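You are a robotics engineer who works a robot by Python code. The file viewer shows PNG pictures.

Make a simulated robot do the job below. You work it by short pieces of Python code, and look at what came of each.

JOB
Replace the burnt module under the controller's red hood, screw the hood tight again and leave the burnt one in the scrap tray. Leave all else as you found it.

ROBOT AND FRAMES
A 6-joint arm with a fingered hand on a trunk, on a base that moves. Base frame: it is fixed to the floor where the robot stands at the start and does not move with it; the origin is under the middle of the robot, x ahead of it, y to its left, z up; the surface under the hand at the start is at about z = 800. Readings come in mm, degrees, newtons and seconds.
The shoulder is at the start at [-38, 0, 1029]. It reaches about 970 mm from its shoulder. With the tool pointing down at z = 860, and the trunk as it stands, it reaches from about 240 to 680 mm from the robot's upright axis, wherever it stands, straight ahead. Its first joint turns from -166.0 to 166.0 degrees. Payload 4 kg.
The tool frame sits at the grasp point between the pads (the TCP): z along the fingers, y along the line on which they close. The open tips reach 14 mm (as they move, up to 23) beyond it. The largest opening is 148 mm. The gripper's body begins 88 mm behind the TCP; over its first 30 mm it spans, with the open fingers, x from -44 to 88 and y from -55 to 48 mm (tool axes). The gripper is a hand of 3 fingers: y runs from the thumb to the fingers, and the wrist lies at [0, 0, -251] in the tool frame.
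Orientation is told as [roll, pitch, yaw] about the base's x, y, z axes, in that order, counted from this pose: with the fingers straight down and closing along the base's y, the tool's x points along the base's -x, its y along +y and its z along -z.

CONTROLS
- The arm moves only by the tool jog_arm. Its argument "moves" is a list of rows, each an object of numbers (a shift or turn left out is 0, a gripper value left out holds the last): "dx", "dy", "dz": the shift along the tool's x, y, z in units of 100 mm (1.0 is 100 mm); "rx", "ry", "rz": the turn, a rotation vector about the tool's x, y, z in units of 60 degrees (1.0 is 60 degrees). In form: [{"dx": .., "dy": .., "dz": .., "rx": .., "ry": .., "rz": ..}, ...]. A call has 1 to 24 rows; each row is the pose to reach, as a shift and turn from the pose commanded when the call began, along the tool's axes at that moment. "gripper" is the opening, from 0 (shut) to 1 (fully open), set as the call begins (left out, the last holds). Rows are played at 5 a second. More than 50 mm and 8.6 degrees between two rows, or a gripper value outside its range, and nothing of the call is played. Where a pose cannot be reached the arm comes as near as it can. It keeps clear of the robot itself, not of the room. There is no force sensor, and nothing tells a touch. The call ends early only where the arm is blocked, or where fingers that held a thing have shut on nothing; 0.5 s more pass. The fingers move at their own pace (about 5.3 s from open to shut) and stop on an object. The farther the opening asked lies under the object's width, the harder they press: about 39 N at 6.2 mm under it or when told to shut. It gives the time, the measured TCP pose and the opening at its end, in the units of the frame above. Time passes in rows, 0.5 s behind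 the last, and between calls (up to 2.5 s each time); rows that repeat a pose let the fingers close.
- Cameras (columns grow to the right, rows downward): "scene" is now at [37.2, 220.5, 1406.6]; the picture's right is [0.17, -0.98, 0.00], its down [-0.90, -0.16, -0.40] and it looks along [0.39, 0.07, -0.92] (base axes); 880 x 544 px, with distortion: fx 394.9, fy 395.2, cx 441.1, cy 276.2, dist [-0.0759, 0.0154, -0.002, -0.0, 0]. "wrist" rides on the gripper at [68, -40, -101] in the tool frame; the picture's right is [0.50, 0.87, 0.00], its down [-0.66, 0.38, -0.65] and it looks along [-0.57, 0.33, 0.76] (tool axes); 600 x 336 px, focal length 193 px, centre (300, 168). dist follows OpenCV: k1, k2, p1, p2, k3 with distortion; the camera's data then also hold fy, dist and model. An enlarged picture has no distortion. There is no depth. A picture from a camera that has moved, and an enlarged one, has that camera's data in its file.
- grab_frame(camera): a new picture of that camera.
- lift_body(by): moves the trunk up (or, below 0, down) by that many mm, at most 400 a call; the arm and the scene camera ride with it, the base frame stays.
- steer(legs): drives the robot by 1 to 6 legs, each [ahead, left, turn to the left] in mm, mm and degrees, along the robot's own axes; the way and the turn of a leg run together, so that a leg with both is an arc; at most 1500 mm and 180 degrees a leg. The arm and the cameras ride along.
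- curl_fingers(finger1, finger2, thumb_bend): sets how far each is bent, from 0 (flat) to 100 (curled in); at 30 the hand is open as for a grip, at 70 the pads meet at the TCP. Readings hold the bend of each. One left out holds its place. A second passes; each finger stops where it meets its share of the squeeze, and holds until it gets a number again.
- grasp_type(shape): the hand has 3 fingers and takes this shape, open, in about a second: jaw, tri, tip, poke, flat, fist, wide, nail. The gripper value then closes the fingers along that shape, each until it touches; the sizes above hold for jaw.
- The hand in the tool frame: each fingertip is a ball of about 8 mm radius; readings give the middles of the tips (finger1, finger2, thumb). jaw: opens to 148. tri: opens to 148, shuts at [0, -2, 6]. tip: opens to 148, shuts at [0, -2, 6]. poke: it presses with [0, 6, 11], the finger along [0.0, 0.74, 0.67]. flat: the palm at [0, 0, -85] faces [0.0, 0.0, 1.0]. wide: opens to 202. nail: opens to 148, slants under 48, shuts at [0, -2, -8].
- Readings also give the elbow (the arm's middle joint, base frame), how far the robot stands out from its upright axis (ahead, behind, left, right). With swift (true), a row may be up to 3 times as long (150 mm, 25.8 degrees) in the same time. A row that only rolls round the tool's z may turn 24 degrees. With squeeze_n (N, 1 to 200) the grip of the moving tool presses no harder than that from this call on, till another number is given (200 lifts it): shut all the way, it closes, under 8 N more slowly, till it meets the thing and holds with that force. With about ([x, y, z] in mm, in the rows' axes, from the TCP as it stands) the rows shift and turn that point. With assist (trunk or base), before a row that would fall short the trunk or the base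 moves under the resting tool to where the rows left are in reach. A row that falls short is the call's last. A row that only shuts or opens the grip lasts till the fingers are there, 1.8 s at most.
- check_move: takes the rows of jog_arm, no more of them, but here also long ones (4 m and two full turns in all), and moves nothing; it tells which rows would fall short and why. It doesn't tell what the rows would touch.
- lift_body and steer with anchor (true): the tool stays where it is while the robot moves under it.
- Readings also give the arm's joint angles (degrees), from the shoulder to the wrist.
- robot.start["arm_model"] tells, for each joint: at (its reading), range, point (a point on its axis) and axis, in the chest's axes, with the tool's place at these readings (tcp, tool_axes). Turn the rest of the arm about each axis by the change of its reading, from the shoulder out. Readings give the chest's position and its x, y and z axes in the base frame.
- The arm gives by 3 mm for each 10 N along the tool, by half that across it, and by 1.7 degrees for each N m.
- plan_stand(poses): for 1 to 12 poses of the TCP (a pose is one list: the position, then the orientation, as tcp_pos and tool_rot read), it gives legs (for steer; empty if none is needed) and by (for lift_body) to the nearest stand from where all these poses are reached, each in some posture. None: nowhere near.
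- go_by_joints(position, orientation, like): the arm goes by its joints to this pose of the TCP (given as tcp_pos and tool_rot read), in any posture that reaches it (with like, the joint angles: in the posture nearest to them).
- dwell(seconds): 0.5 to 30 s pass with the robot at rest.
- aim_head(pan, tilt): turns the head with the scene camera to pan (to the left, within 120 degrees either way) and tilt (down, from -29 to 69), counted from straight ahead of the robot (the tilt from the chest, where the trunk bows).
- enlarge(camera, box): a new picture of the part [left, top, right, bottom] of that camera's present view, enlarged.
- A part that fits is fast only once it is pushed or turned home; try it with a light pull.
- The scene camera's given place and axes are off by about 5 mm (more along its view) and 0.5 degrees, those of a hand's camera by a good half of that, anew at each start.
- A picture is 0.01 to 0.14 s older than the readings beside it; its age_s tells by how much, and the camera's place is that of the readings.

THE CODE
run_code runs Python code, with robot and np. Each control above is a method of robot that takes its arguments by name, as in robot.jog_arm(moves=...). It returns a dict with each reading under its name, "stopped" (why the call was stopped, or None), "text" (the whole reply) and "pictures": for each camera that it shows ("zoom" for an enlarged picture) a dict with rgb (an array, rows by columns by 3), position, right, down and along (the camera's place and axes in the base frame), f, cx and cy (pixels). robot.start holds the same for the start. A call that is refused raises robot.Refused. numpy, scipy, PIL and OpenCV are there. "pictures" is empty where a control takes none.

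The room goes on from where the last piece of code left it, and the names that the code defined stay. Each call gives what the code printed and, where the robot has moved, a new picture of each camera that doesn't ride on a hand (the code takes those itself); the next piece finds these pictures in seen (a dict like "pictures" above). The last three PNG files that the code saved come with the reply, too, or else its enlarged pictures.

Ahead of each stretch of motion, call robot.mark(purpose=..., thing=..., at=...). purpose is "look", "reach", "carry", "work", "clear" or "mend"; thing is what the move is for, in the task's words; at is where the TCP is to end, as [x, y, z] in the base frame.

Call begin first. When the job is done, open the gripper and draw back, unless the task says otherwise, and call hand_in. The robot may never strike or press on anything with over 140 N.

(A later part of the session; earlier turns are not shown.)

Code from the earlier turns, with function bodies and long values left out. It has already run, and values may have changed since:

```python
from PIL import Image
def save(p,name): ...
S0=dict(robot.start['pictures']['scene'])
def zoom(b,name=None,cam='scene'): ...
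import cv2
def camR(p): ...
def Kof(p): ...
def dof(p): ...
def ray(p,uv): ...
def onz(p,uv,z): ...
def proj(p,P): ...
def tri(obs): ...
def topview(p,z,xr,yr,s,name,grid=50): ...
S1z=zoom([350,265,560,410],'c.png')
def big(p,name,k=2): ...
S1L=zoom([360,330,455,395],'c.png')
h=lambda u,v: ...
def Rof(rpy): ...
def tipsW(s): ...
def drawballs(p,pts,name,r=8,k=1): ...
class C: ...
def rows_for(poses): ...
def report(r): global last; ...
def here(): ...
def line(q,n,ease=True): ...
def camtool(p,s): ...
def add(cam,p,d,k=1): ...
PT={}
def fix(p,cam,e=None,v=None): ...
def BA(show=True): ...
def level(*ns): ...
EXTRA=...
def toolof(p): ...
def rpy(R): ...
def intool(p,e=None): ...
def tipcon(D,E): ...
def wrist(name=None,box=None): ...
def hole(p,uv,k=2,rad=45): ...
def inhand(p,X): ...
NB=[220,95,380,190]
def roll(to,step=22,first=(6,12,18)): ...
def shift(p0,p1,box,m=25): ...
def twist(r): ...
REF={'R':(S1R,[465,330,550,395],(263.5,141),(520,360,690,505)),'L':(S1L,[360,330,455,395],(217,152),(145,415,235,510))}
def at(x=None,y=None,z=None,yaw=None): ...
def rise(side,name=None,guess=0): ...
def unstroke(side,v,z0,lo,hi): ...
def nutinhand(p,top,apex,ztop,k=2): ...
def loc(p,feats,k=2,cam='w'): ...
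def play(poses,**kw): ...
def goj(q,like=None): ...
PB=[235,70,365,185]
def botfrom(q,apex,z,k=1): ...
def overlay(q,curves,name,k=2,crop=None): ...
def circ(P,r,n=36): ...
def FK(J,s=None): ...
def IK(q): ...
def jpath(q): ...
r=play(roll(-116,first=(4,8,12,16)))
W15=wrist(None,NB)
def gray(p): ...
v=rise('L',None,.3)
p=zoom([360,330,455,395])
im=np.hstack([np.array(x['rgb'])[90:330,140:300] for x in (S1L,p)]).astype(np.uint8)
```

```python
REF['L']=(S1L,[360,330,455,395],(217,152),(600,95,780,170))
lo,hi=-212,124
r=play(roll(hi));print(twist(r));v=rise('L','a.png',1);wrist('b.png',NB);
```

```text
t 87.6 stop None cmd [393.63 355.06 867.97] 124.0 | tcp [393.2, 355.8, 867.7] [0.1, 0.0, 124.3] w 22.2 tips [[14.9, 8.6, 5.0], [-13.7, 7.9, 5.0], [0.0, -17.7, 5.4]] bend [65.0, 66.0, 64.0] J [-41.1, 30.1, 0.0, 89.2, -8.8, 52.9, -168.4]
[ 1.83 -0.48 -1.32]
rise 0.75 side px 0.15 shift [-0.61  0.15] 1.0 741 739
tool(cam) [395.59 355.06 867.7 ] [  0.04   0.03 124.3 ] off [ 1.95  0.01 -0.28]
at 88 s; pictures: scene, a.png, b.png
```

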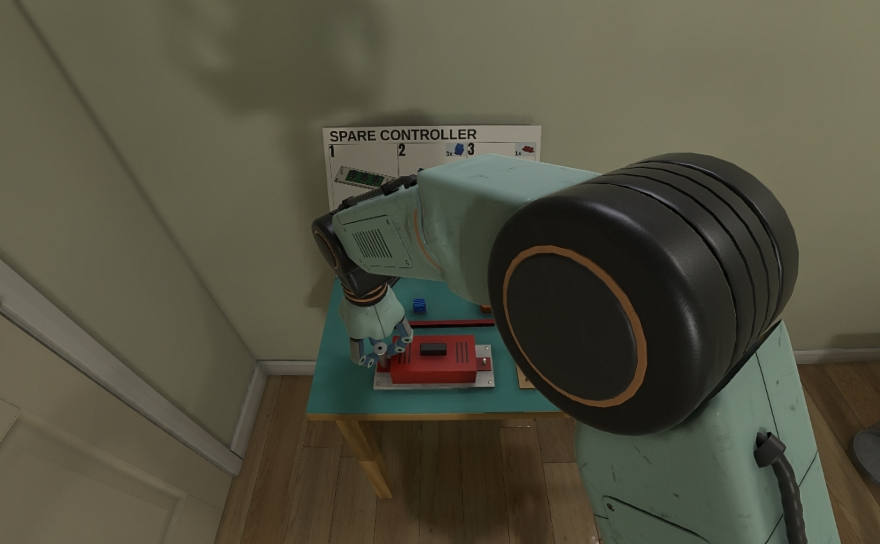

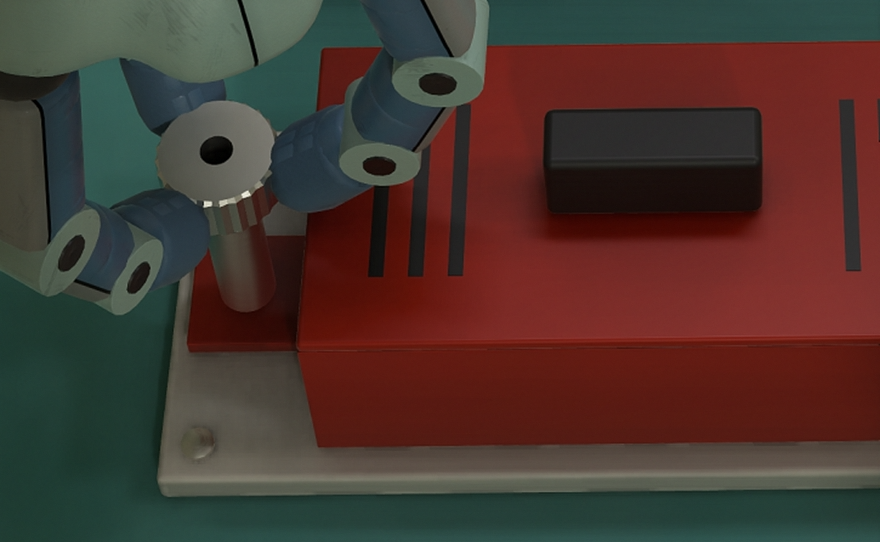

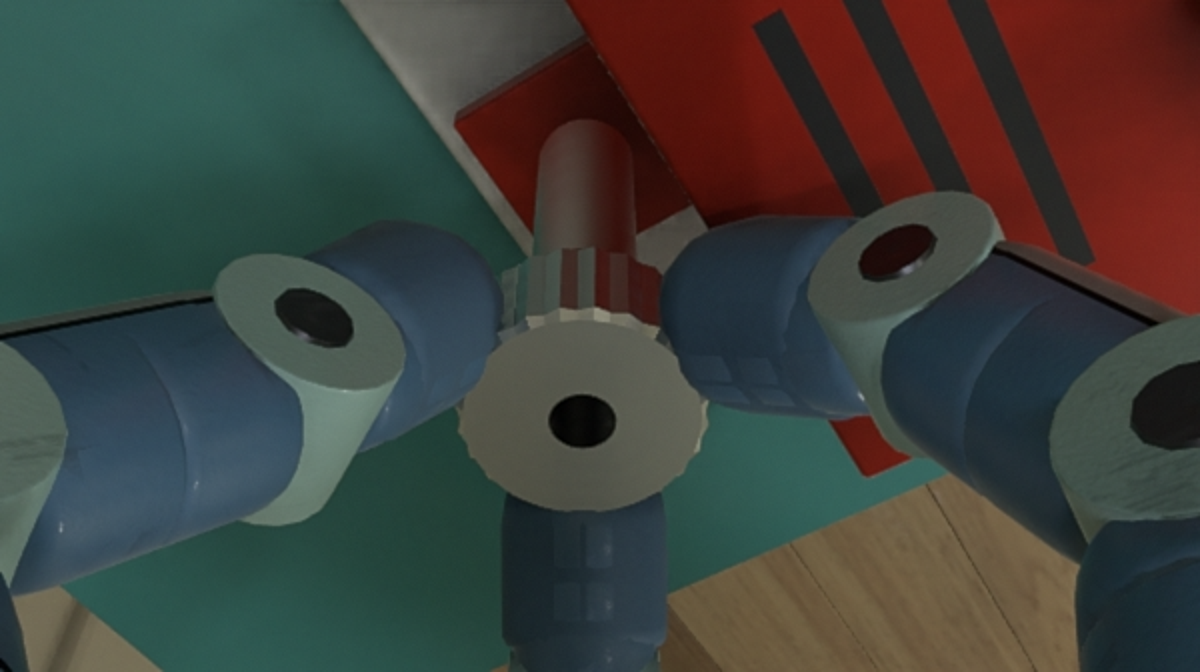

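```python
def plainstroke(side,v,z,a,b,sq=12,sign=1):
    r=play([here(),at(z=z)]+[at(z=z,yaw=q[3]) for q in roll(a,23.5)],gripper=0.23)
    r=play([here()],gripper=0,squeeze_n=sq)
    assert 17<r['width']<25
    r=play(roll(b));print(twist(r));v2=rise(side,'a.png',v+sign)
    assert abs(twist(r)).max()<10 and abs(v2-v-sign*abs(b-a)/360)<0.3,(v,v2)
    return v2
for i in range(3): v=plainstroke('L',v,868+v,lo,hi)
```

```text
t 92.2 stop None cmd [393.63 355.06 868.75] -212.0 | tcp [393.3, 353.1, 868.3] [0.0, 0.0, 147.9] w 34.7 tips [[21.5, 12.1, 5.8], [-21.7, 11.9, 6.5], [-0.1, -24.4, 5.9]] bend [61.0, 61.0, 60.0] J [-41.1, 29.9, 0.0, 89.5, -8.8, 52.8, 168.1]
t 93.7 stop None cmd [393.63 355.06 868.75] -212.0 | tcp [393.9, 354.1, 868.4] [-0.1, 0.0, 148.2] w 22.5 tips [[15.9, 9.6, 5.4], [-14.0, 8.3, 4.3], [0.0, -17.2, 5.3]] bend [65.0, 66.0, 64.0] J [-41.1, 30.0, 0.0, 89.5, -8.8, 52.8, 167.8]
t 97.6 stop None cmd [393.63 355.06 868.75] 124.0 | tcp [392.4, 355.3, 869.7] [0.0, 0.1, 124.0] w 21.5 tips [[15.9, 9.6, 5.4], [-14.2, 8.0, 6.3], [0.0, -17.2, 5.3]] bend [65.0, 66.0, 64.0] J [-41.2, 30.0, 0.0, 89.3, -8.9, 52.9, -167.9]
[ 1.69  1.95 -1.87]
rise 1.71 side px 0.18 shift [-0.4  -0.02] 1.0 741 737
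t 102.3 stop None cmd [393.63 355.06 869.71] -212.0 | tcp [392.4, 355.1, 870.0] [-0.1, -0.2, 147.6] w 35.2 tips [[22.2, 12.5, 6.0], [-20.3, 13.2, 5.8], [-0.6, -24.8, 5.2]] bend [61.0, 61.0, 60.0] J [-41.0, 29.9, 0.0, 89.4, -8.5, 52.9, 168.0]
t 103.6 stop None cmd [393.63 355.06 869.71] -212.0 | tcp [392.4, 355.0, 869.6] [-0.1, -0.2, 147.9] w 22.7 tips [[15.9, 9.3, 4.3], [-13.7, 7.9, 4.7], [0.2, -17.4, 5.0]] bend [65.0, 66.0, 64.0] J [-41.0, 29.9, 0.0, 89.4, -8.5, 52.9, 167.8]
t 107.6 stop None cmd [393.63 355.06 869.71] 124.0 | tcp [393.5, 354.7, 870.7] [0.0, 0.1, 124.3] w 20.4 tips [[16.8, 9.5, 5.4], [-13.7, 7.9, 4.7], [-0.6, -18.5, 5.7]] bend [65.0, 66.0, 64.0] J [-41.2, 30.0, 0.0, 89.1, -8.9, 53.3, -168.3]
[ 1.71  0.37 -4.52]
rise 2.71 side px 0.18 shift [-0.43 -0.04] 1.0 741 739
t 112.2 stop None cmd [393.63 355.06 870.71] -212.0 | tcp [394.0, 354.6, 871.1] [-0.1, -0.2, 148.0] w 35.2 tips [[22.1, 12.6, 5.3], [-21.9, 13.4, 5.9], [0.0, -25.1, 6.3]] bend [60.0, 61.0, 60.0] J [-41.0, 29.9, 0.0, 89.1, -8.5, 53.2, 167.6]
t 113.4 stop None cmd [393.63 355.06 870.71] -212.0 | tcp [393.9, 355.3, 870.1] [-0.1, -0.2, 148.1] w 21.7 tips [[15.5, 9.1, 5.3], [-14.3, 9.4, 5.5], [-0.3, -18.2, 5.1]] bend [65.0, 65.0, 64.0] J [-41.0, 29.9, 0.0, 89.1, -8.5, 53.2, 167.6]
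t 117.3 stop None cmd [393.63 355.06 870.71] 124.0 | tcp [394.0, 355.4, 870.5] [0.1, 0.1, 124.1] w 21.8 tips [[15.4, 8.7, 6.0], [-14.3, 9.4, 5.5], [-0.1, -17.6, 5.5]] bend [65.0, 65.0, 64.0] J [-41.1, 30.0, 0.0, 89.0, -8.9, 53.3, -168.2]
[-0.47 -2.25 -1.4 ]
rise 3.6 side px 0.15 shift [-0.35 -0.05] 1.0 741 742
at 117 s; pictures: scene, a.png
```

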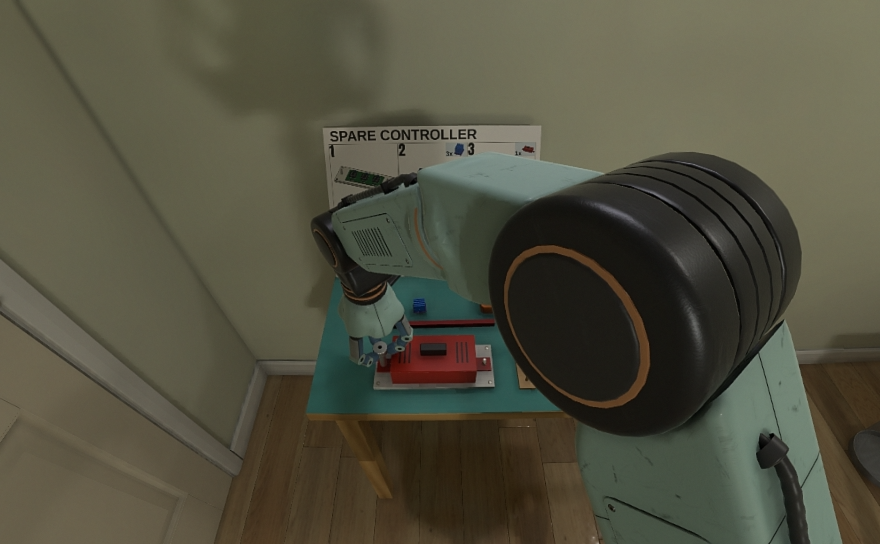

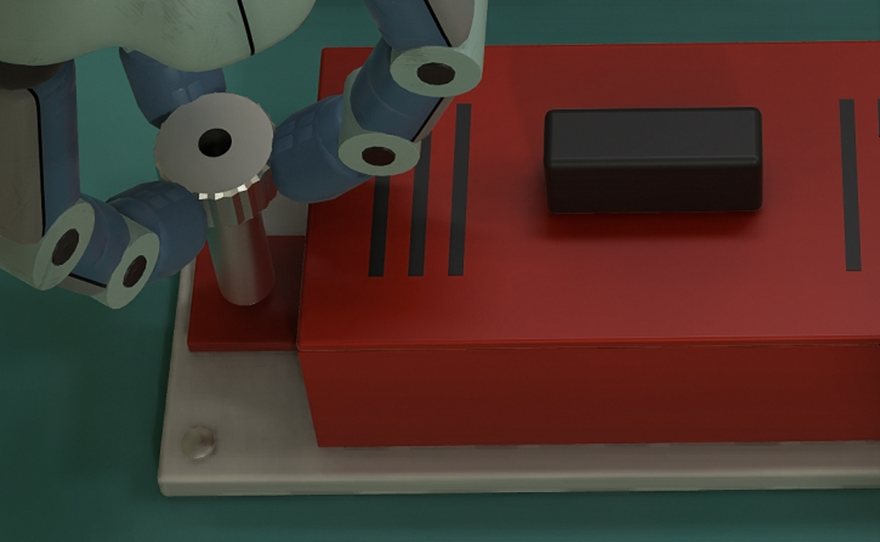

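```python
z=871.0
r=play([here(),at(z=z)]+[at(z=z,yaw=q[3]) for q in roll(lo,23.5)],gripper=0.23)
r=play([here()],gripper=0,squeeze_n=12);assert 17<r['width']<25
r=play([at(z=z+2.5)]+[at(z=z+2.5,yaw=q[3]) for q in roll(hi)]);print(twist(r))
wrist('b.png',NB);v=rise('L','a.png',5.5)
```

```text
t 122.0 stop None cmd [393.63 355.06 871.  ] -212.0 | tcp [393.4, 354.8, 871.7] [-0.1, -0.3, 147.9] w 35.6 tips [[22.4, 13.1, 6.1], [-21.4, 12.1, 4.9], [0.6, -25.2, 4.5]] bend [61.0, 61.0, 60.0] J [-41.0, 29.8, 0.0, 89.1, -8.4, 53.3, 167.7]
t 123.4 stop None cmd [393.63 355.06 871.  ] -212.0 | tcp [393.0, 355.0, 871.4] [0.0, -0.2, 148.2] w 18.3 tips [[16.0, 9.1, 5.8], [-14.8, 9.3, 5.7], [-0.5, -17.5, 6.8]] bend [64.0, 65.0, 65.0] J [-41.0, 29.8, 0.0, 89.2, -8.5, 53.2, 167.4]
t 127.5 stop None cmd [393.63 355.06 873.5 ] 124.0 | tcp [393.9, 354.2, 873.5] [-0.1, 0.1, 123.9] w 19.5 tips [[16.0, 8.3, 5.8], [-14.0, 8.5, 4.8], [-0.5, -16.9, 6.3]] bend [64.0, 66.0, 65.0] J [-41.2, 29.7, 0.0, 89.0, -9.0, 53.4, -168.0]
[-1.74 -0.48 -3.39]
tool(cam) [396.06 354.99 873.24] [ -0.05   0.19 124.  ] off [ 2.43 -0.07 -0.26]
rise 6.41 side px 5.06 shift [-0.29  0.09] 1.0 741 721
at 127 s; pictures: scene, b.png, a.png
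```

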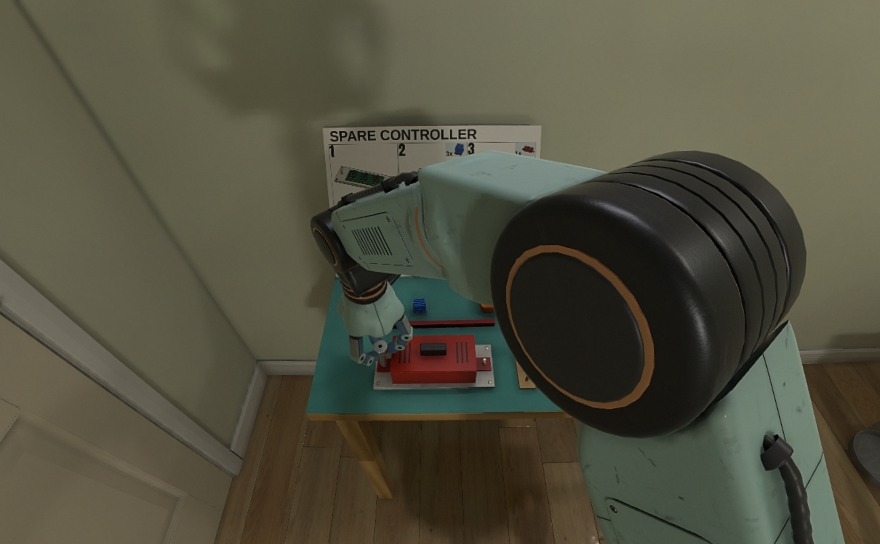

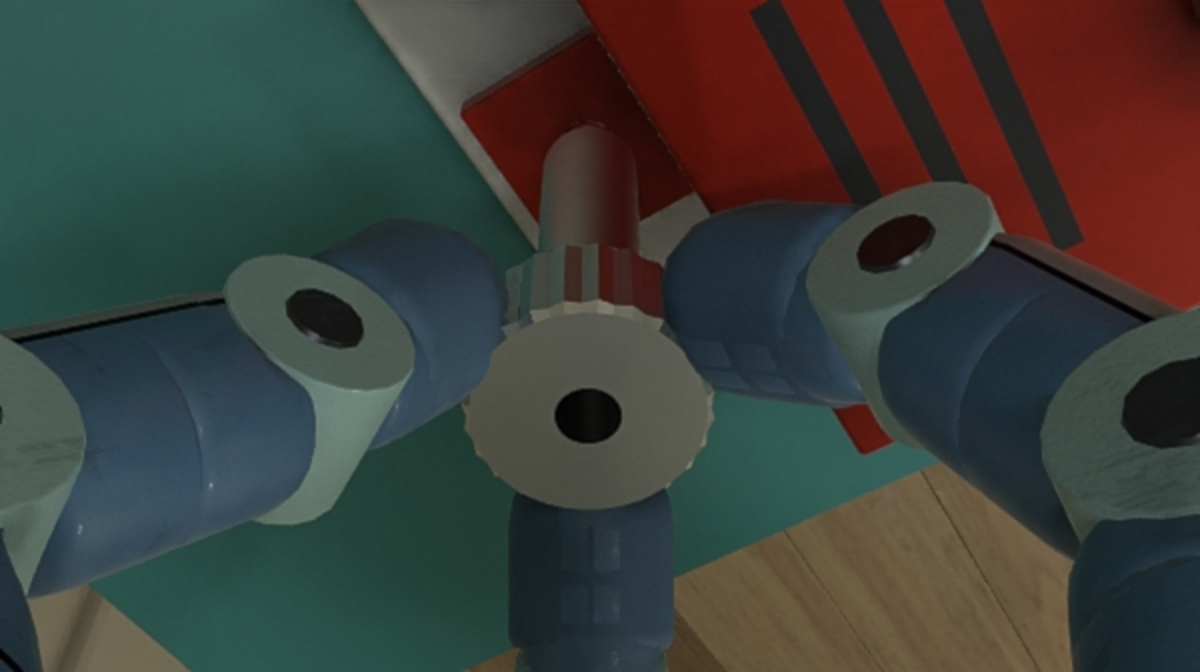

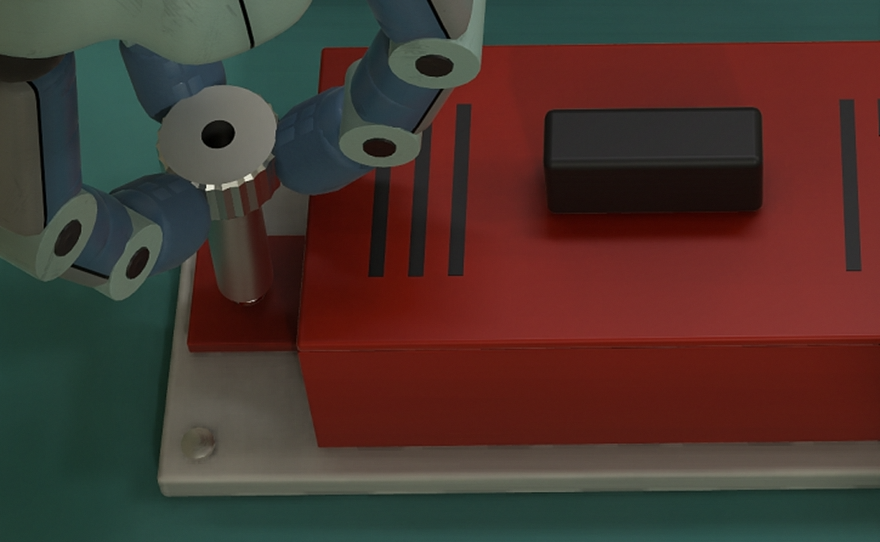

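```python
def sm(t): t=np.clip(t,0,1);return 3*t*t-2*t**3
def arc(q,ztop,n,up=(0,.35),mv=(.25,.8),dn=(.7,1),rot=None):
    a=here();q=np.array(q,float);out=[];rot=rot or mv
    f=lambda t,w:sm((t-w[0])/(w[1]-w[0]))
    for t in np.arange(1,n+1)/n:
        tr=np.clip((t-rot[0])/(rot[1]-rot[0]),0,1)
        out.append([*(a[:2]+(q[:2]-a[:2])*f(t,mv)),a[2]+(ztop-a[2])*f(t,up)+(q[2]-ztop)*f(t,dn),a[3]+(q[3]-a[3])*(.7*tr+.3*sm(tr))])
    return out
LCMD=here().copy()
tgt=[PT['pegN_top'][0]-1,PT['pegN_top'][1],884,58]
rows=arc(tgt,945,24,up=(0,.34),mv=(.26,.8),dn=(.68,1));print(np.array(rows))
robot.mark(purpose='carry',thing='left thumb nut to the near peg of the rest',at=[389,105,862])
r=play(rows)
W16=wrist('b.png',PB);S16=zoom([485,325,570,405],'c.png');S16L=zoom([360,330,455,395],'a.png')
```

```text
[[393.63 355.06 876.46 124.  ]
 [393.63 355.06 884.28 124.  ]
 [393.63 355.06 895.39 124.  ]
 [393.63 355.06 908.2  124.  ]
 [393.63 355.06 921.14 124.  ]
 [393.63 355.06 932.62 124.  ]
 [393.58 352.58 941.08 121.09]
 [393.38 342.49 944.92 116.73]
 [393.04 325.9  945.   111.85]
 [392.6  304.19 945.   106.56]
 [392.08 278.73 945.   100.98]
 [391.52 250.91 945.    95.21]
 [390.93 222.09 945.    89.36]
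 [390.35 193.66 945.    83.54]
 [389.81 167.   945.    77.86]
 [389.33 143.47 945.    72.43]
 [388.95 124.46 943.65  67.36]
 [388.68 111.34 937.52  62.76]
 [388.56 105.49 927.9   58.73]
 [388.56 105.31 916.41  58.  ]
 [388.56 105.31 904.65  58.  ]
 [388.56 105.31 894.26  58.  ]
 [388.56 105.31 886.83  58.  ]
 [388.56 105.31 884.    58.  ]]
t 132.5 stop None cmd [388.56 105.31 884.  ] 58.0 | tcp [390.1, 106.1, 884.3] [-0.1, -0.2, 58.1] w 18.7 tips [[16.1, 8.7, 5.6], [-15.4, 8.4, 5.8], [-0.5, -17.8, 6.5]] bend [64.0, 65.0, 65.0] J [-14.7, 11.6, 0.0, 115.0, -3.9, 42.9, -131.0]
tool(cam) [389.85 104.51 883.84] [-0.12 -0.18 58.26] off [ 1.29 -0.8  -0.16]
at 133 s; pictures: scene, b.png, c.png, a.png
```

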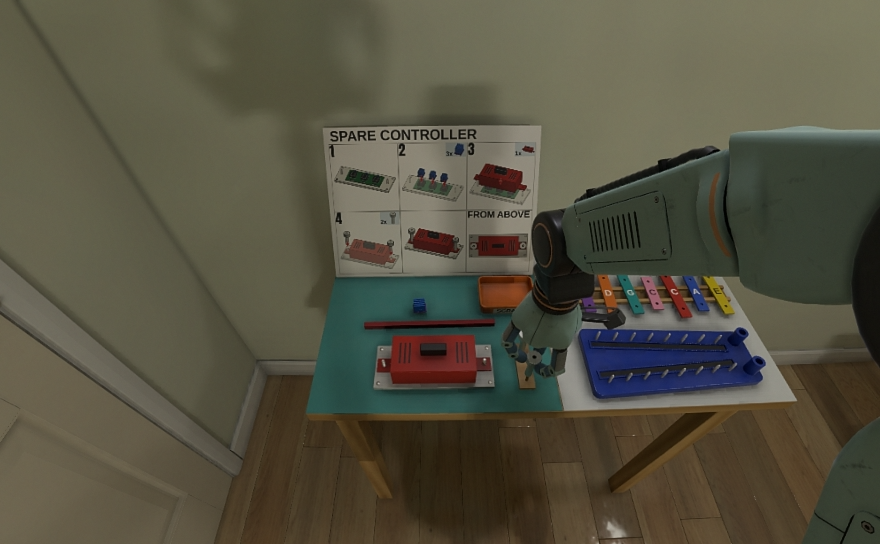

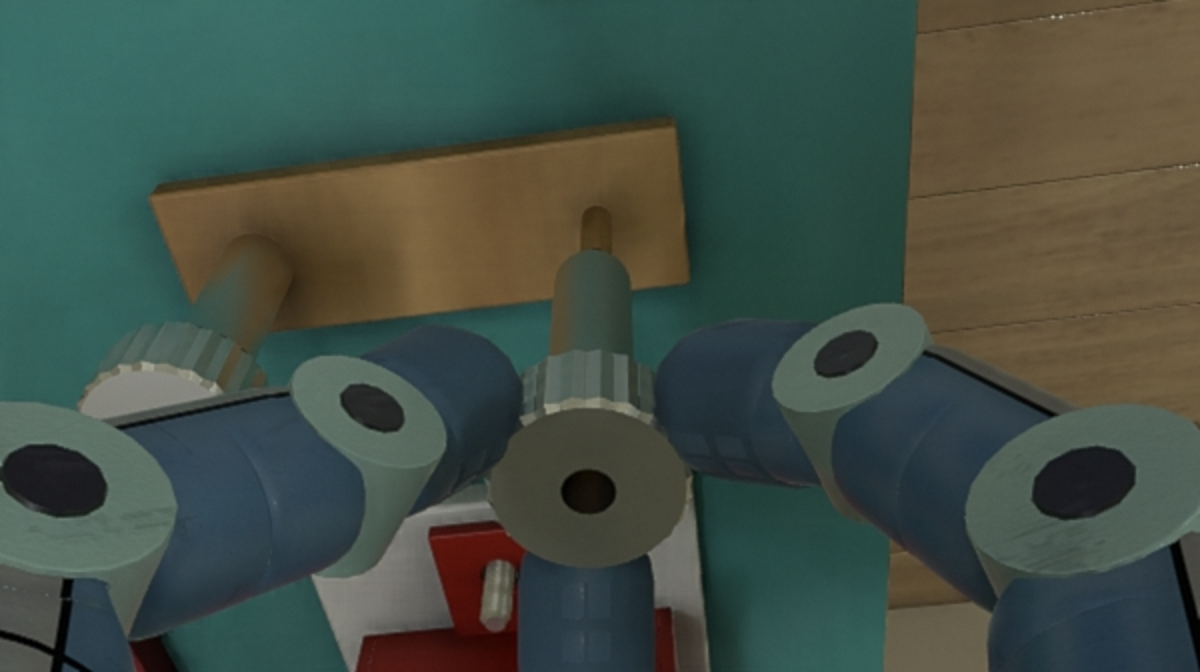

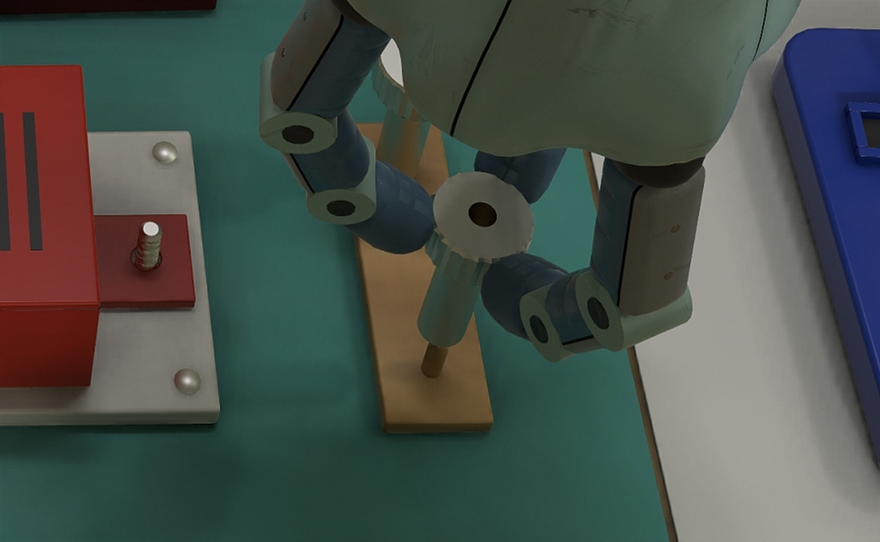

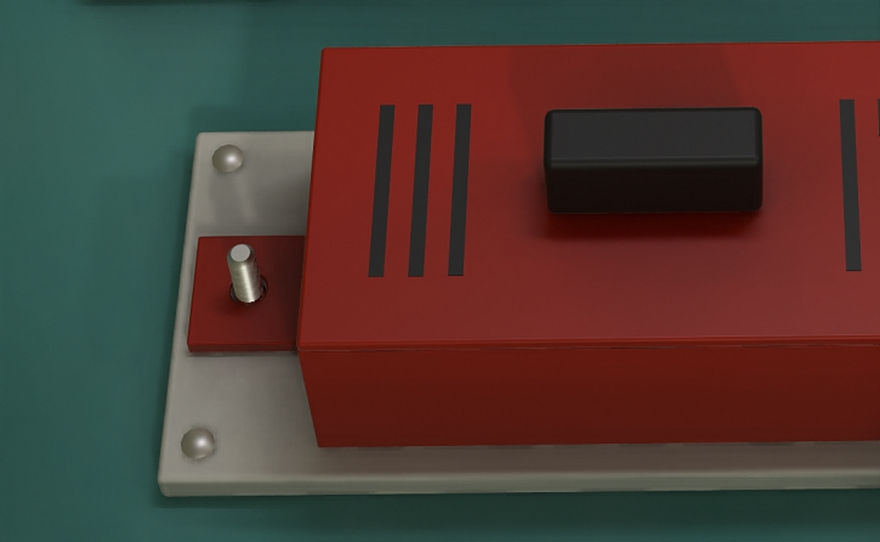

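```python
fw={'woodFL':(690,282),'woodBR':(150,197),'woodFR':(676,124),'studR':(495,624),'tabBR':(429,536)}
fs={'rivFR':(187.5,381),'rivBR':(164.5,152.5),'studR':(150.5,229),'woodFL':(385,424),'woodFR':(494,423)}
add('w',W16,fw,2);add('s',S16,fs);add('s',S16L,{'rivFL':(198,443),'rivBL':(228,158)});add('w',W15,{'rivBL':(856.5,85.5)},2);EXTRA.append(level('rivFL','rivBL'));BA(False)
def botfrom(q,apex,z,k=1):
    Bq=onz(q,(np.array(apex)+.5)/k-.5,z);d=Bq-q['position'];d[2]=0;return Bq+5.65*d/np.linalg.norm(d)
def nutpose(q,qs,tw,ts,apex,tgt,rr=2.7,zb=None):
    top,e=tri([(q,hole(q,tw)[0]),(qs,hole(qs,ts,1,28)[0])]);bot=botfrom(q,apex,top[2]-55.5,2)
    print('top',top,e,'in tool',q['toolR'].T@(top-q['toolP']),'bot',bot,'target',tgt,'corr',tgt-bot)
    pb=tgt*[1,1,0]+[0,0,zb or PT['woodBL'][2]]
    a=overlay(q,[circ(bot,5.8),circ(pb,rr,18)],None,6,(bot,300));b=overlay(qs,[circ(bot,5.8),circ(pb,rr,18)],None,4,(bot,300))
    H=min(len(a),len(b));Image.fromarray(np.hstack([a[:H],b[:H]])).save('a.png');return top,bot
q=loc(W16,fw);qs=loc(S16,fs,1,'s')
top,bot=nutpose(q,qs,(588,491),(483,214),(593,249),PT['pegN_top'])
```

```text
cal [[ 1.33  2.   -5.02  0.01  0.05  0.14]
 [-2.77 -2.8  -0.1  -0.21 -0.35  0.22]] sd [[0.36 0.42 0.67 0.11 0.1  0.11]
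 [1.63 1.51 1.2  0.12 0.13 0.09]] rms 0.5389514115195145
loc [ 0.4   1.05  0.05  0.02  0.   -0.07] res 1.9 tool [390.35 105.6  883.92] [-0.11 -0.2  58.19] off [ 1.79  0.29 -0.08]
loc [ 0.31 -0.06 -0.4   0.   -0.01  0.02] res 1.47
top [390.31 105.05 882.38] [0.07, 0.07] in tool [ 0.49 -0.26  1.54] bot [390.21 105.94 826.88] target [389.45 105.28 818.62] corr [-0.76 -0.66 -8.25]
at 133 s; pictures: a.png
```

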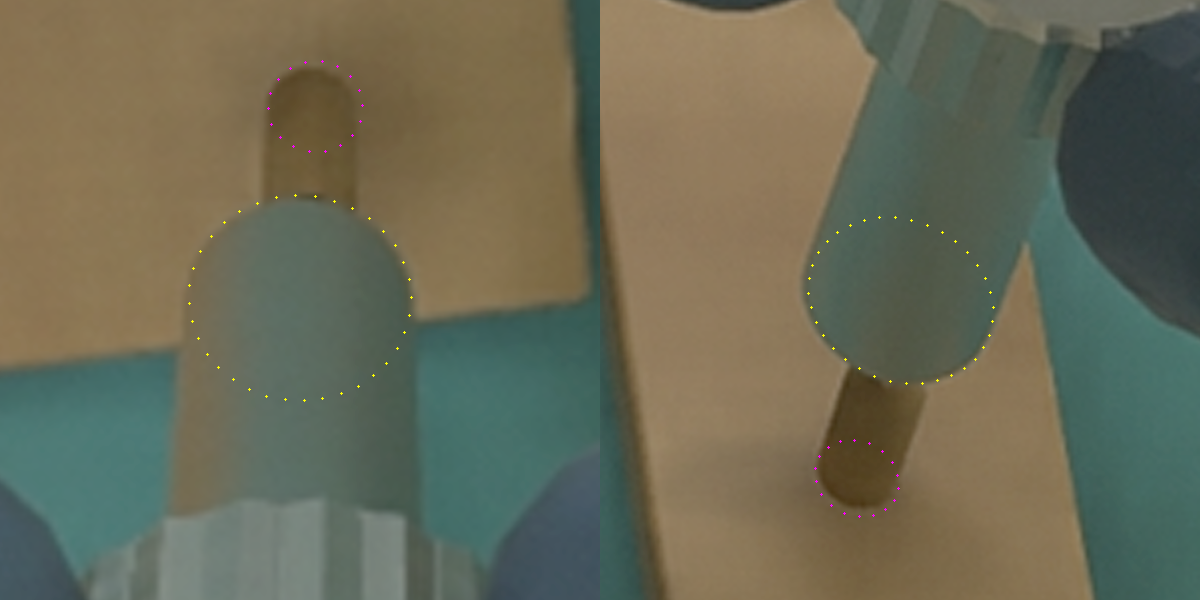

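```python
a=here();c=np.array([-.7,-.7,0,0]);D=bot[2]-PT['woodFL'][2];print(D)
r=play([a+c+[0,dy,-d,0] for d,dy in ((2.5,0),(5.5,0),(8,0),(11,0),(15,.2),(19,.4),(D-.2,.5))])
W17=wrist('b.png',PB);S17=zoom([485,325,570,405],'c.png')
```

```text
22.60058621900555
t 134.3 stop None cmd [387.86 105.11 861.6 ] 58.0 | tcp [388.0, 104.8, 861.3] [-0.1, -0.2, 58.1] w 18.7 tips [[16.1, 8.7, 5.6], [-15.4, 8.4, 5.8], [-0.5, -17.8, 6.5]] bend [64.0, 65.0, 65.0] J [-14.6, 13.8, 0.0, 116.2, -4.1, 39.5, -130.7]
tool(cam) [389.4  105.49 862.3 ] [-0.09 -0.22 58.28] off [1.55 0.38 0.7 ]
at 134 s; pictures: scene, b.png, c.png
```

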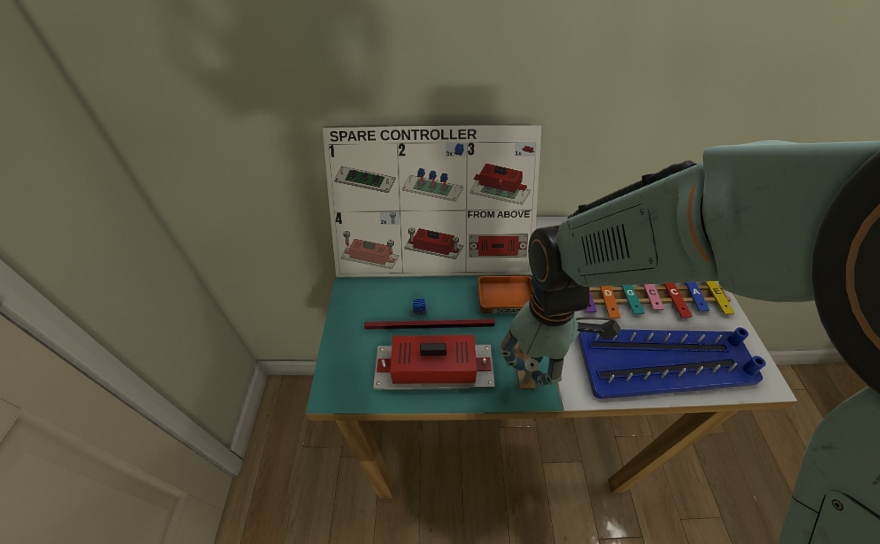

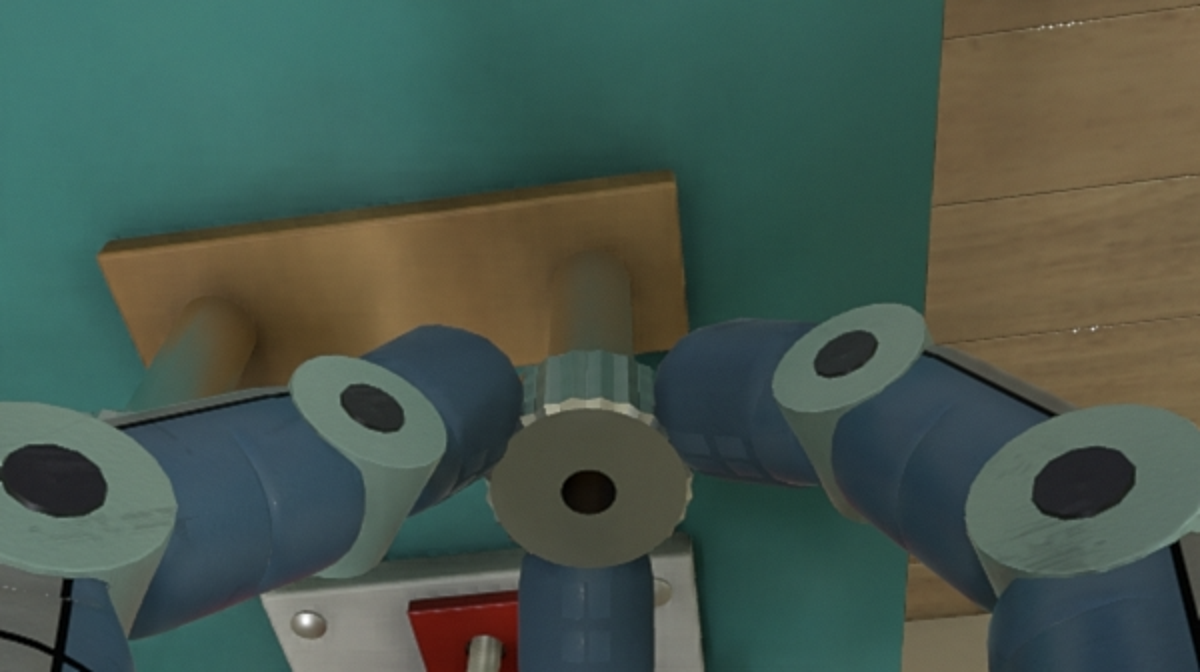

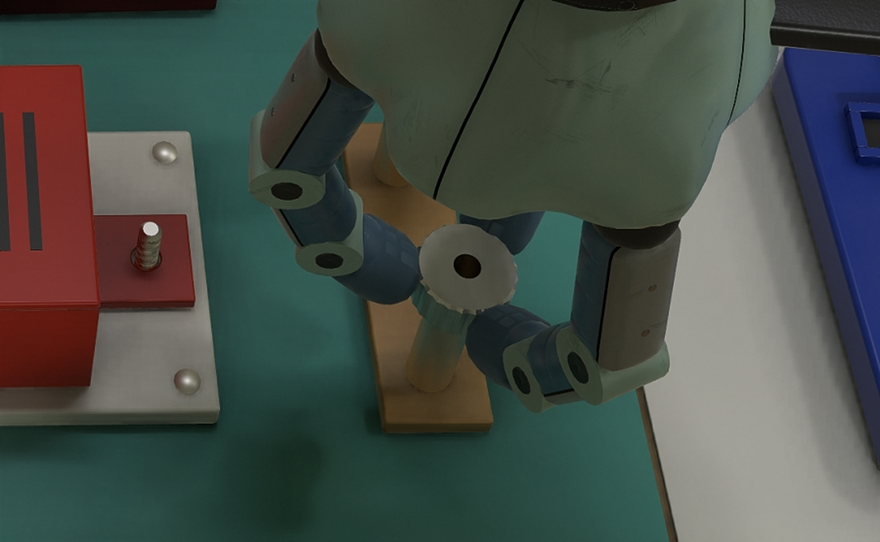

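```python
PEGN_CMD=here().copy()
def frame():
    global CC,U,V,TH
    CC=(PT['nutL']+PT['nutR'])/2;CC[2]=0;V=PT['nutL']-PT['nutR'];V[2]=0;V/=np.linalg.norm(V);U=np.array([V[1],-V[0],0]);TH=np.degrees(np.arctan2(U[1],U[0]));print(CC,TH)
frame()
def uvz(X): X=np.array(X)-CC;return np.stack([X@U,X@V,X[...,2]],-1)
def W(u,v,z): return CC+u*U+v*V+[0,0,z]
ql=loc(S16L,{'rivFL':(198,443),'rivBL':(228,158),'hoodFL':(298,346)},1,'s')
print('studL',uvz(onz(ql,(240.5,253),PT['studR'][2])),uvz(PT['studR']))
print([uvz(onz(ql,uv,PT['hoodFL'][2])) for uv in [(548,213),(762,210)]])
for z in (866,868,870): print([uvz(onz(ql,uv,z)) for uv in [(545,110),(762,108),(545,166),(763,164)]])
f0=fix(S0,'s');f1=fix(S1z,'s')
print('table',[uvz(onz(f0,uv,799)) for uv in [(330,259),(357,126),(343,195),(577,274)]],'bar',[uvz(onz(f1,uv,799)) for uv in [(105,237),(585,225)]])
robot.mark(purpose='clear',thing='left thumb nut on its peg',at=[388,105,900])
r=play([here(),here(),at(z=866),at(z=876),at(z=890)],gripper=0.27)
hg=W(-5,0,868.5)-[1.2,0,0]
robot.mark(purpose='reach',thing='handle of the red hood',at=list(map(float,hg)))
r=play(arc([*hg[:2],895,TH+90],910,10,up=(0,.35),mv=(0,1),dn=(.6,1)),gripper=0.3)
W18=wrist('b.png',[200,40,400,200]);S18=zoom([365,300,505,395],'c.png')
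```

```text
[403.81 267.8    0.  ] 5.576019567601847
loc [-0.13  0.06  0.01  0.   -0.01  0.  ] res 0.44
studL [ -0.04  88.13 825.75] [  0.09 -88.38 825.75]
[array([ -5.4 ,  21.91, 849.82]), array([ -5.27, -21.87, 849.82])]
[array([  8.97,  22.15, 866.  ]), array([  8.86, -22.08, 866.  ]), array([ -4.14,  21.8 , 866.  ]), array([ -4.25, -22.05, 866.  ])]
[array([  7.72,  22.02, 868.  ]), array([  7.6 , -22.05, 868.  ]), array([ -5.35,  21.67, 868.  ]), array([ -5.47, -22.02, 868.  ])]
[array([  6.46,  21.9 , 870.  ]), array([  6.35, -22.02, 870.  ]), array([ -6.56,  21.55, 870.  ]), array([ -6.68, -21.99, 870.  ])]
table [array([-86.88, 209.32, 799.  ]), array([215.39, 212.28, 799.  ]), array([ 45.56, 210.15, 799.  ]), array([ -84.59, -213.69,  799.  ])] bar [array([ 83.87, 134.01, 799.  ]), array([  88.  , -117.04,  799.  ])]
t 136.4 stop None cmd [387.86 105.11 890.  ] 58.0 | tcp [387.7, 105.3, 889.9] [-0.1, -0.2, 58.2] w 39.6 tips [[25.7, 14.1, 6.1], [-24.1, 13.6, 5.7], [0.3, -27.4, 5.6]] bend [59.0, 59.0, 59.0] J [-14.8, 10.9, 0.0, 115.0, -3.8, 43.6, -130.9]
t 138.7 stop None cmd [397.63 267.32 895.  ] 95.6 | tcp [397.6, 268.2, 895.2] [0.3, 0.1, 95.5] w 42.9 tips [[26.2, 15.2, 5.7], [-26.3, 15.0, 6.2], [0.2, -30.1, 5.9]] bend [58.0, 58.0, 58.0] J [-33.3, 21.0, 0.0, 99.1, -7.5, 51.5, -147.9]
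tool(cam) [398.9  267.09 894.37] [ 0.34  0.06 95.45] off [ 1.26 -0.23 -0.63]
at 139 s; pictures: scene, b.png, c.png
```

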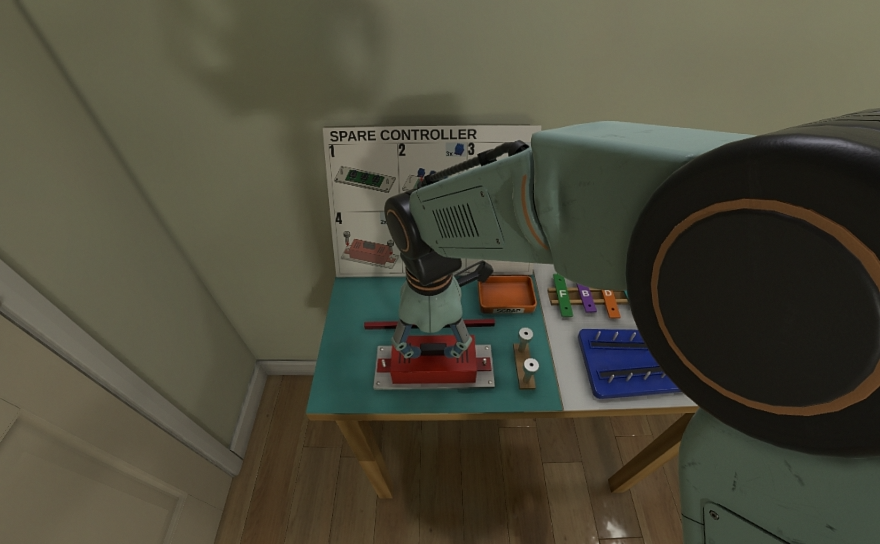

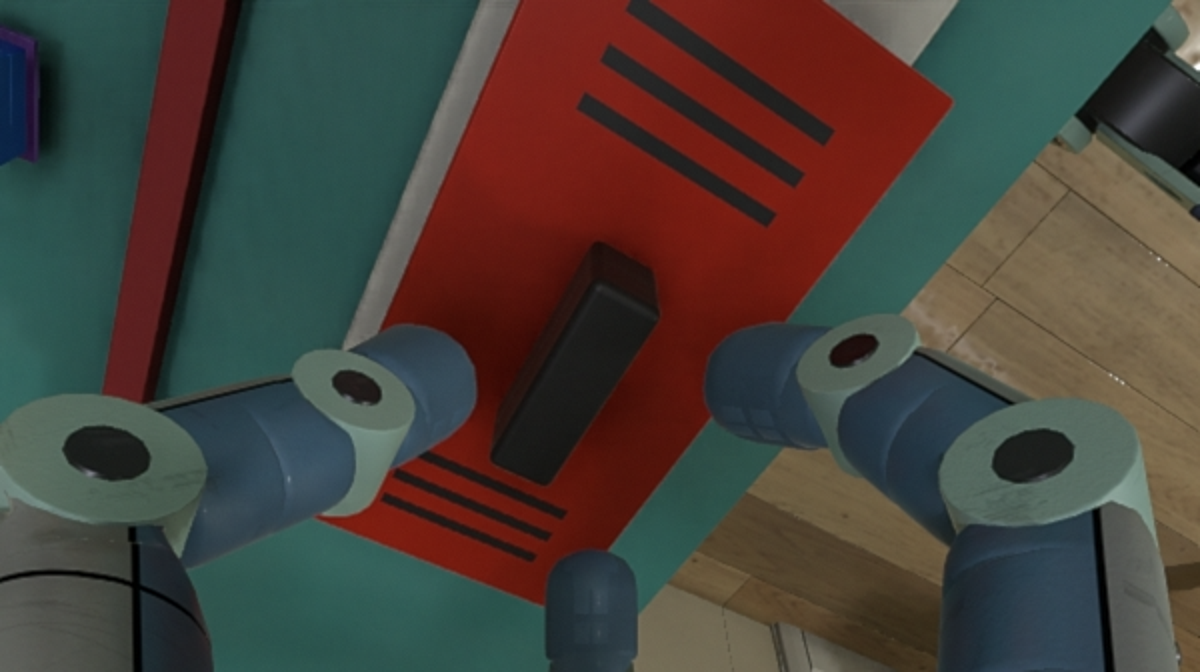

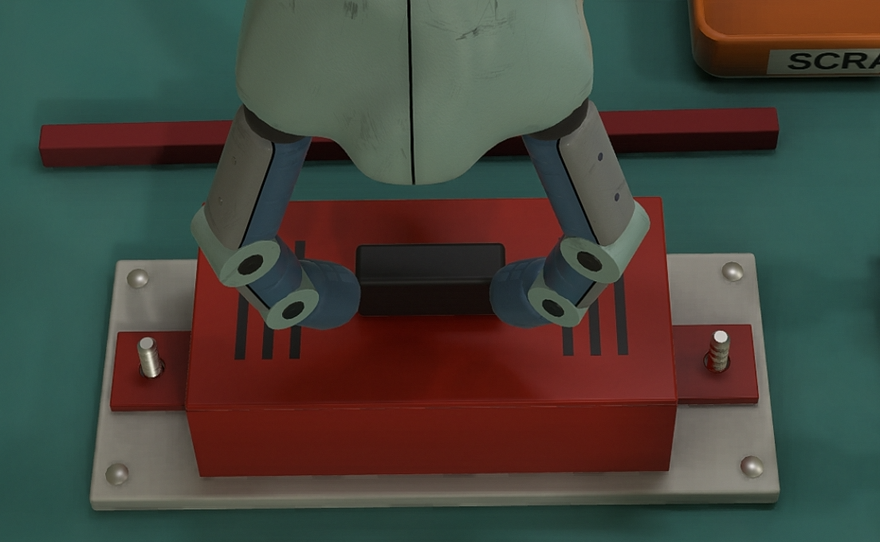

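```python
HP=W(8,160,0) # hood's parking place, turned a quarter
park=[*(HP+Rof([0,0,TH])@[0,5,0])[:2],862,TH]
print(park,robot.check_move(moves=rows_for([at(z=925),[*park[:2],925,TH],park]))['text'])
r=play(line(at(z=868.5),4))
r=play([here()],gripper=0,squeeze_n=16)
HB=[180,20,420,200]
W19=wrist('b.png',HB);S19=zoom([365,300,505,395],'c.png')
```

```text
[np.float64(395.74004693436723), np.float64(432.79880813096776), 862, np.float64(5.576019567601847)] every row is in reach
fingertips at the last pose, as now bent (base frame): [[368.0, 445.0, 856.0], [420.0, 450.0, 856.0], [399.0, 403.0, 856.0]]
t 139.9 stop None cmd [397.63 267.32 868.5 ] 95.6 | tcp [398.1, 267.6, 869.1] [0.3, 0.1, 95.4] w 42.9 tips [[26.2, 15.2, 5.7], [-26.3, 15.0, 6.2], [0.2, -30.1, 5.9]] bend [58.0, 58.0, 58.0] J [-33.1, 23.2, 0.0, 100.2, -7.7, 48.1, -147.5]
t 142.2 stop None cmd [397.63 267.32 868.5 ] 95.6 | tcp [398.4, 267.7, 869.2] [0.2, 0.0, 95.3] w 14.7 tips [[9.3, 6.1, 3.1], [-3.4, 6.1, 5.1], [0.3, -18.2, 5.8]] bend [70.0, 71.0, 64.0] J [-33.1, 23.2, 0.0, 100.3, -7.8, 48.0, -147.5]
tool(cam) [399.02 268.72 868.32] [ 0.12 -0.03 95.4 ] off [ 1.38  1.4  -0.18]
at 142 s; pictures: scene, b.png, c.png
```

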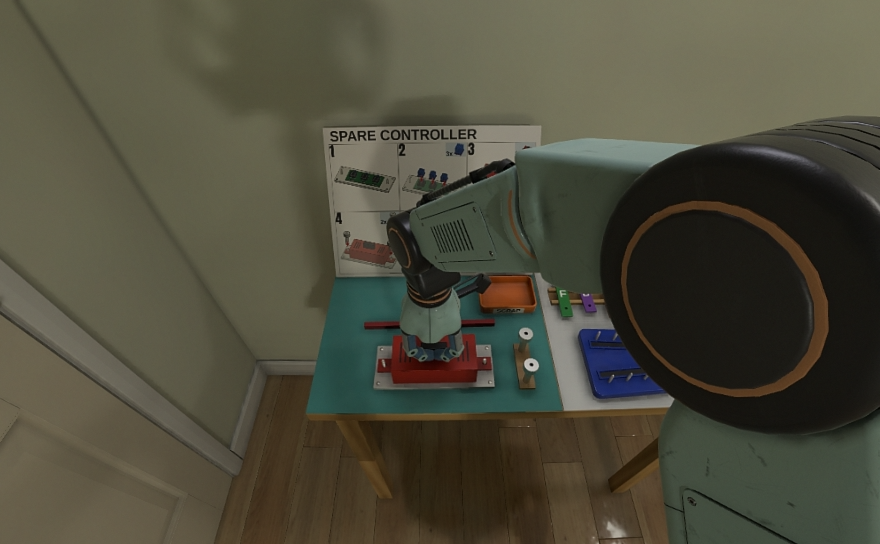

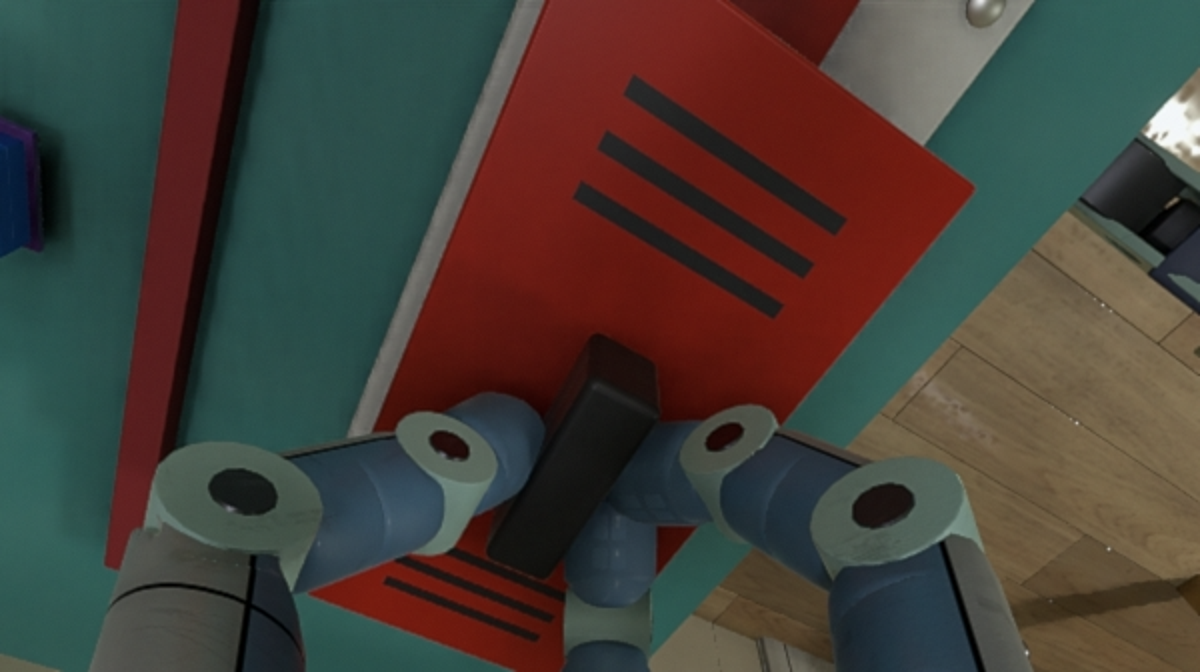

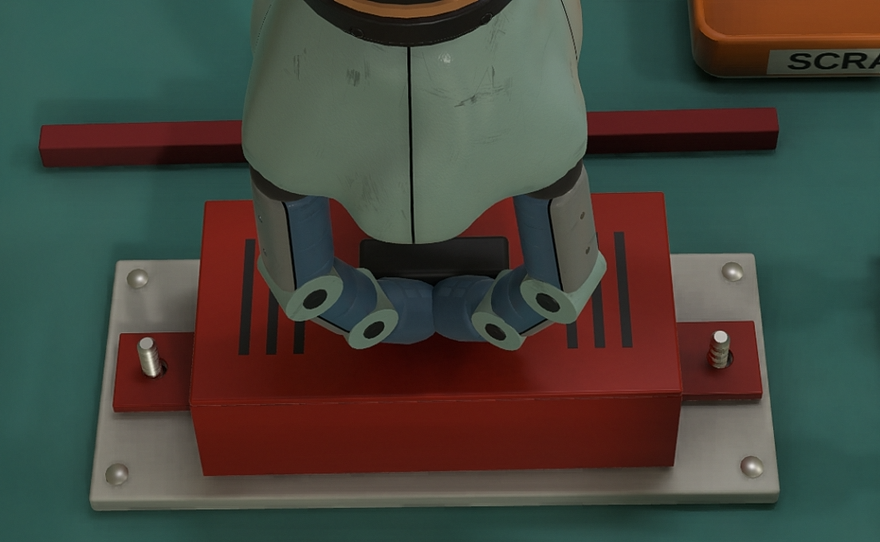

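```python
HOOD_CMD=here().copy()
robot.mark(purpose='carry',thing='red hood to the free place left of the controller',at=list(map(float,park[:3])))
a=here()+[-.3,.7,0,0]
r=play([a+[0,0,d,0] for d in (2,5,9,14,20,27,35,44,52,57)])
W20=wrist('b.png',HB);S20=zoom([365,300,505,395],'c.png')
```

```text
t 144.6 stop None cmd [397.33 268.02 925.5 ] 95.6 | tcp [397.5, 268.5, 926.7] [0.2, 0.0, 95.4] w 13.8 tips [[8.3, 6.3, 3.9], [-3.1, 5.9, 4.7], [0.0, -19.0, 5.7]] bend [70.0, 71.0, 64.0] J [-33.7, 18.5, 0.0, 97.4, -7.1, 55.5, -148.1]
tool(cam) [399.24 267.14 925.21] [ 0.15 -0.   95.42] off [ 1.91 -0.87 -0.29]
at 145 s; pictures: scene, b.png, c.png
```

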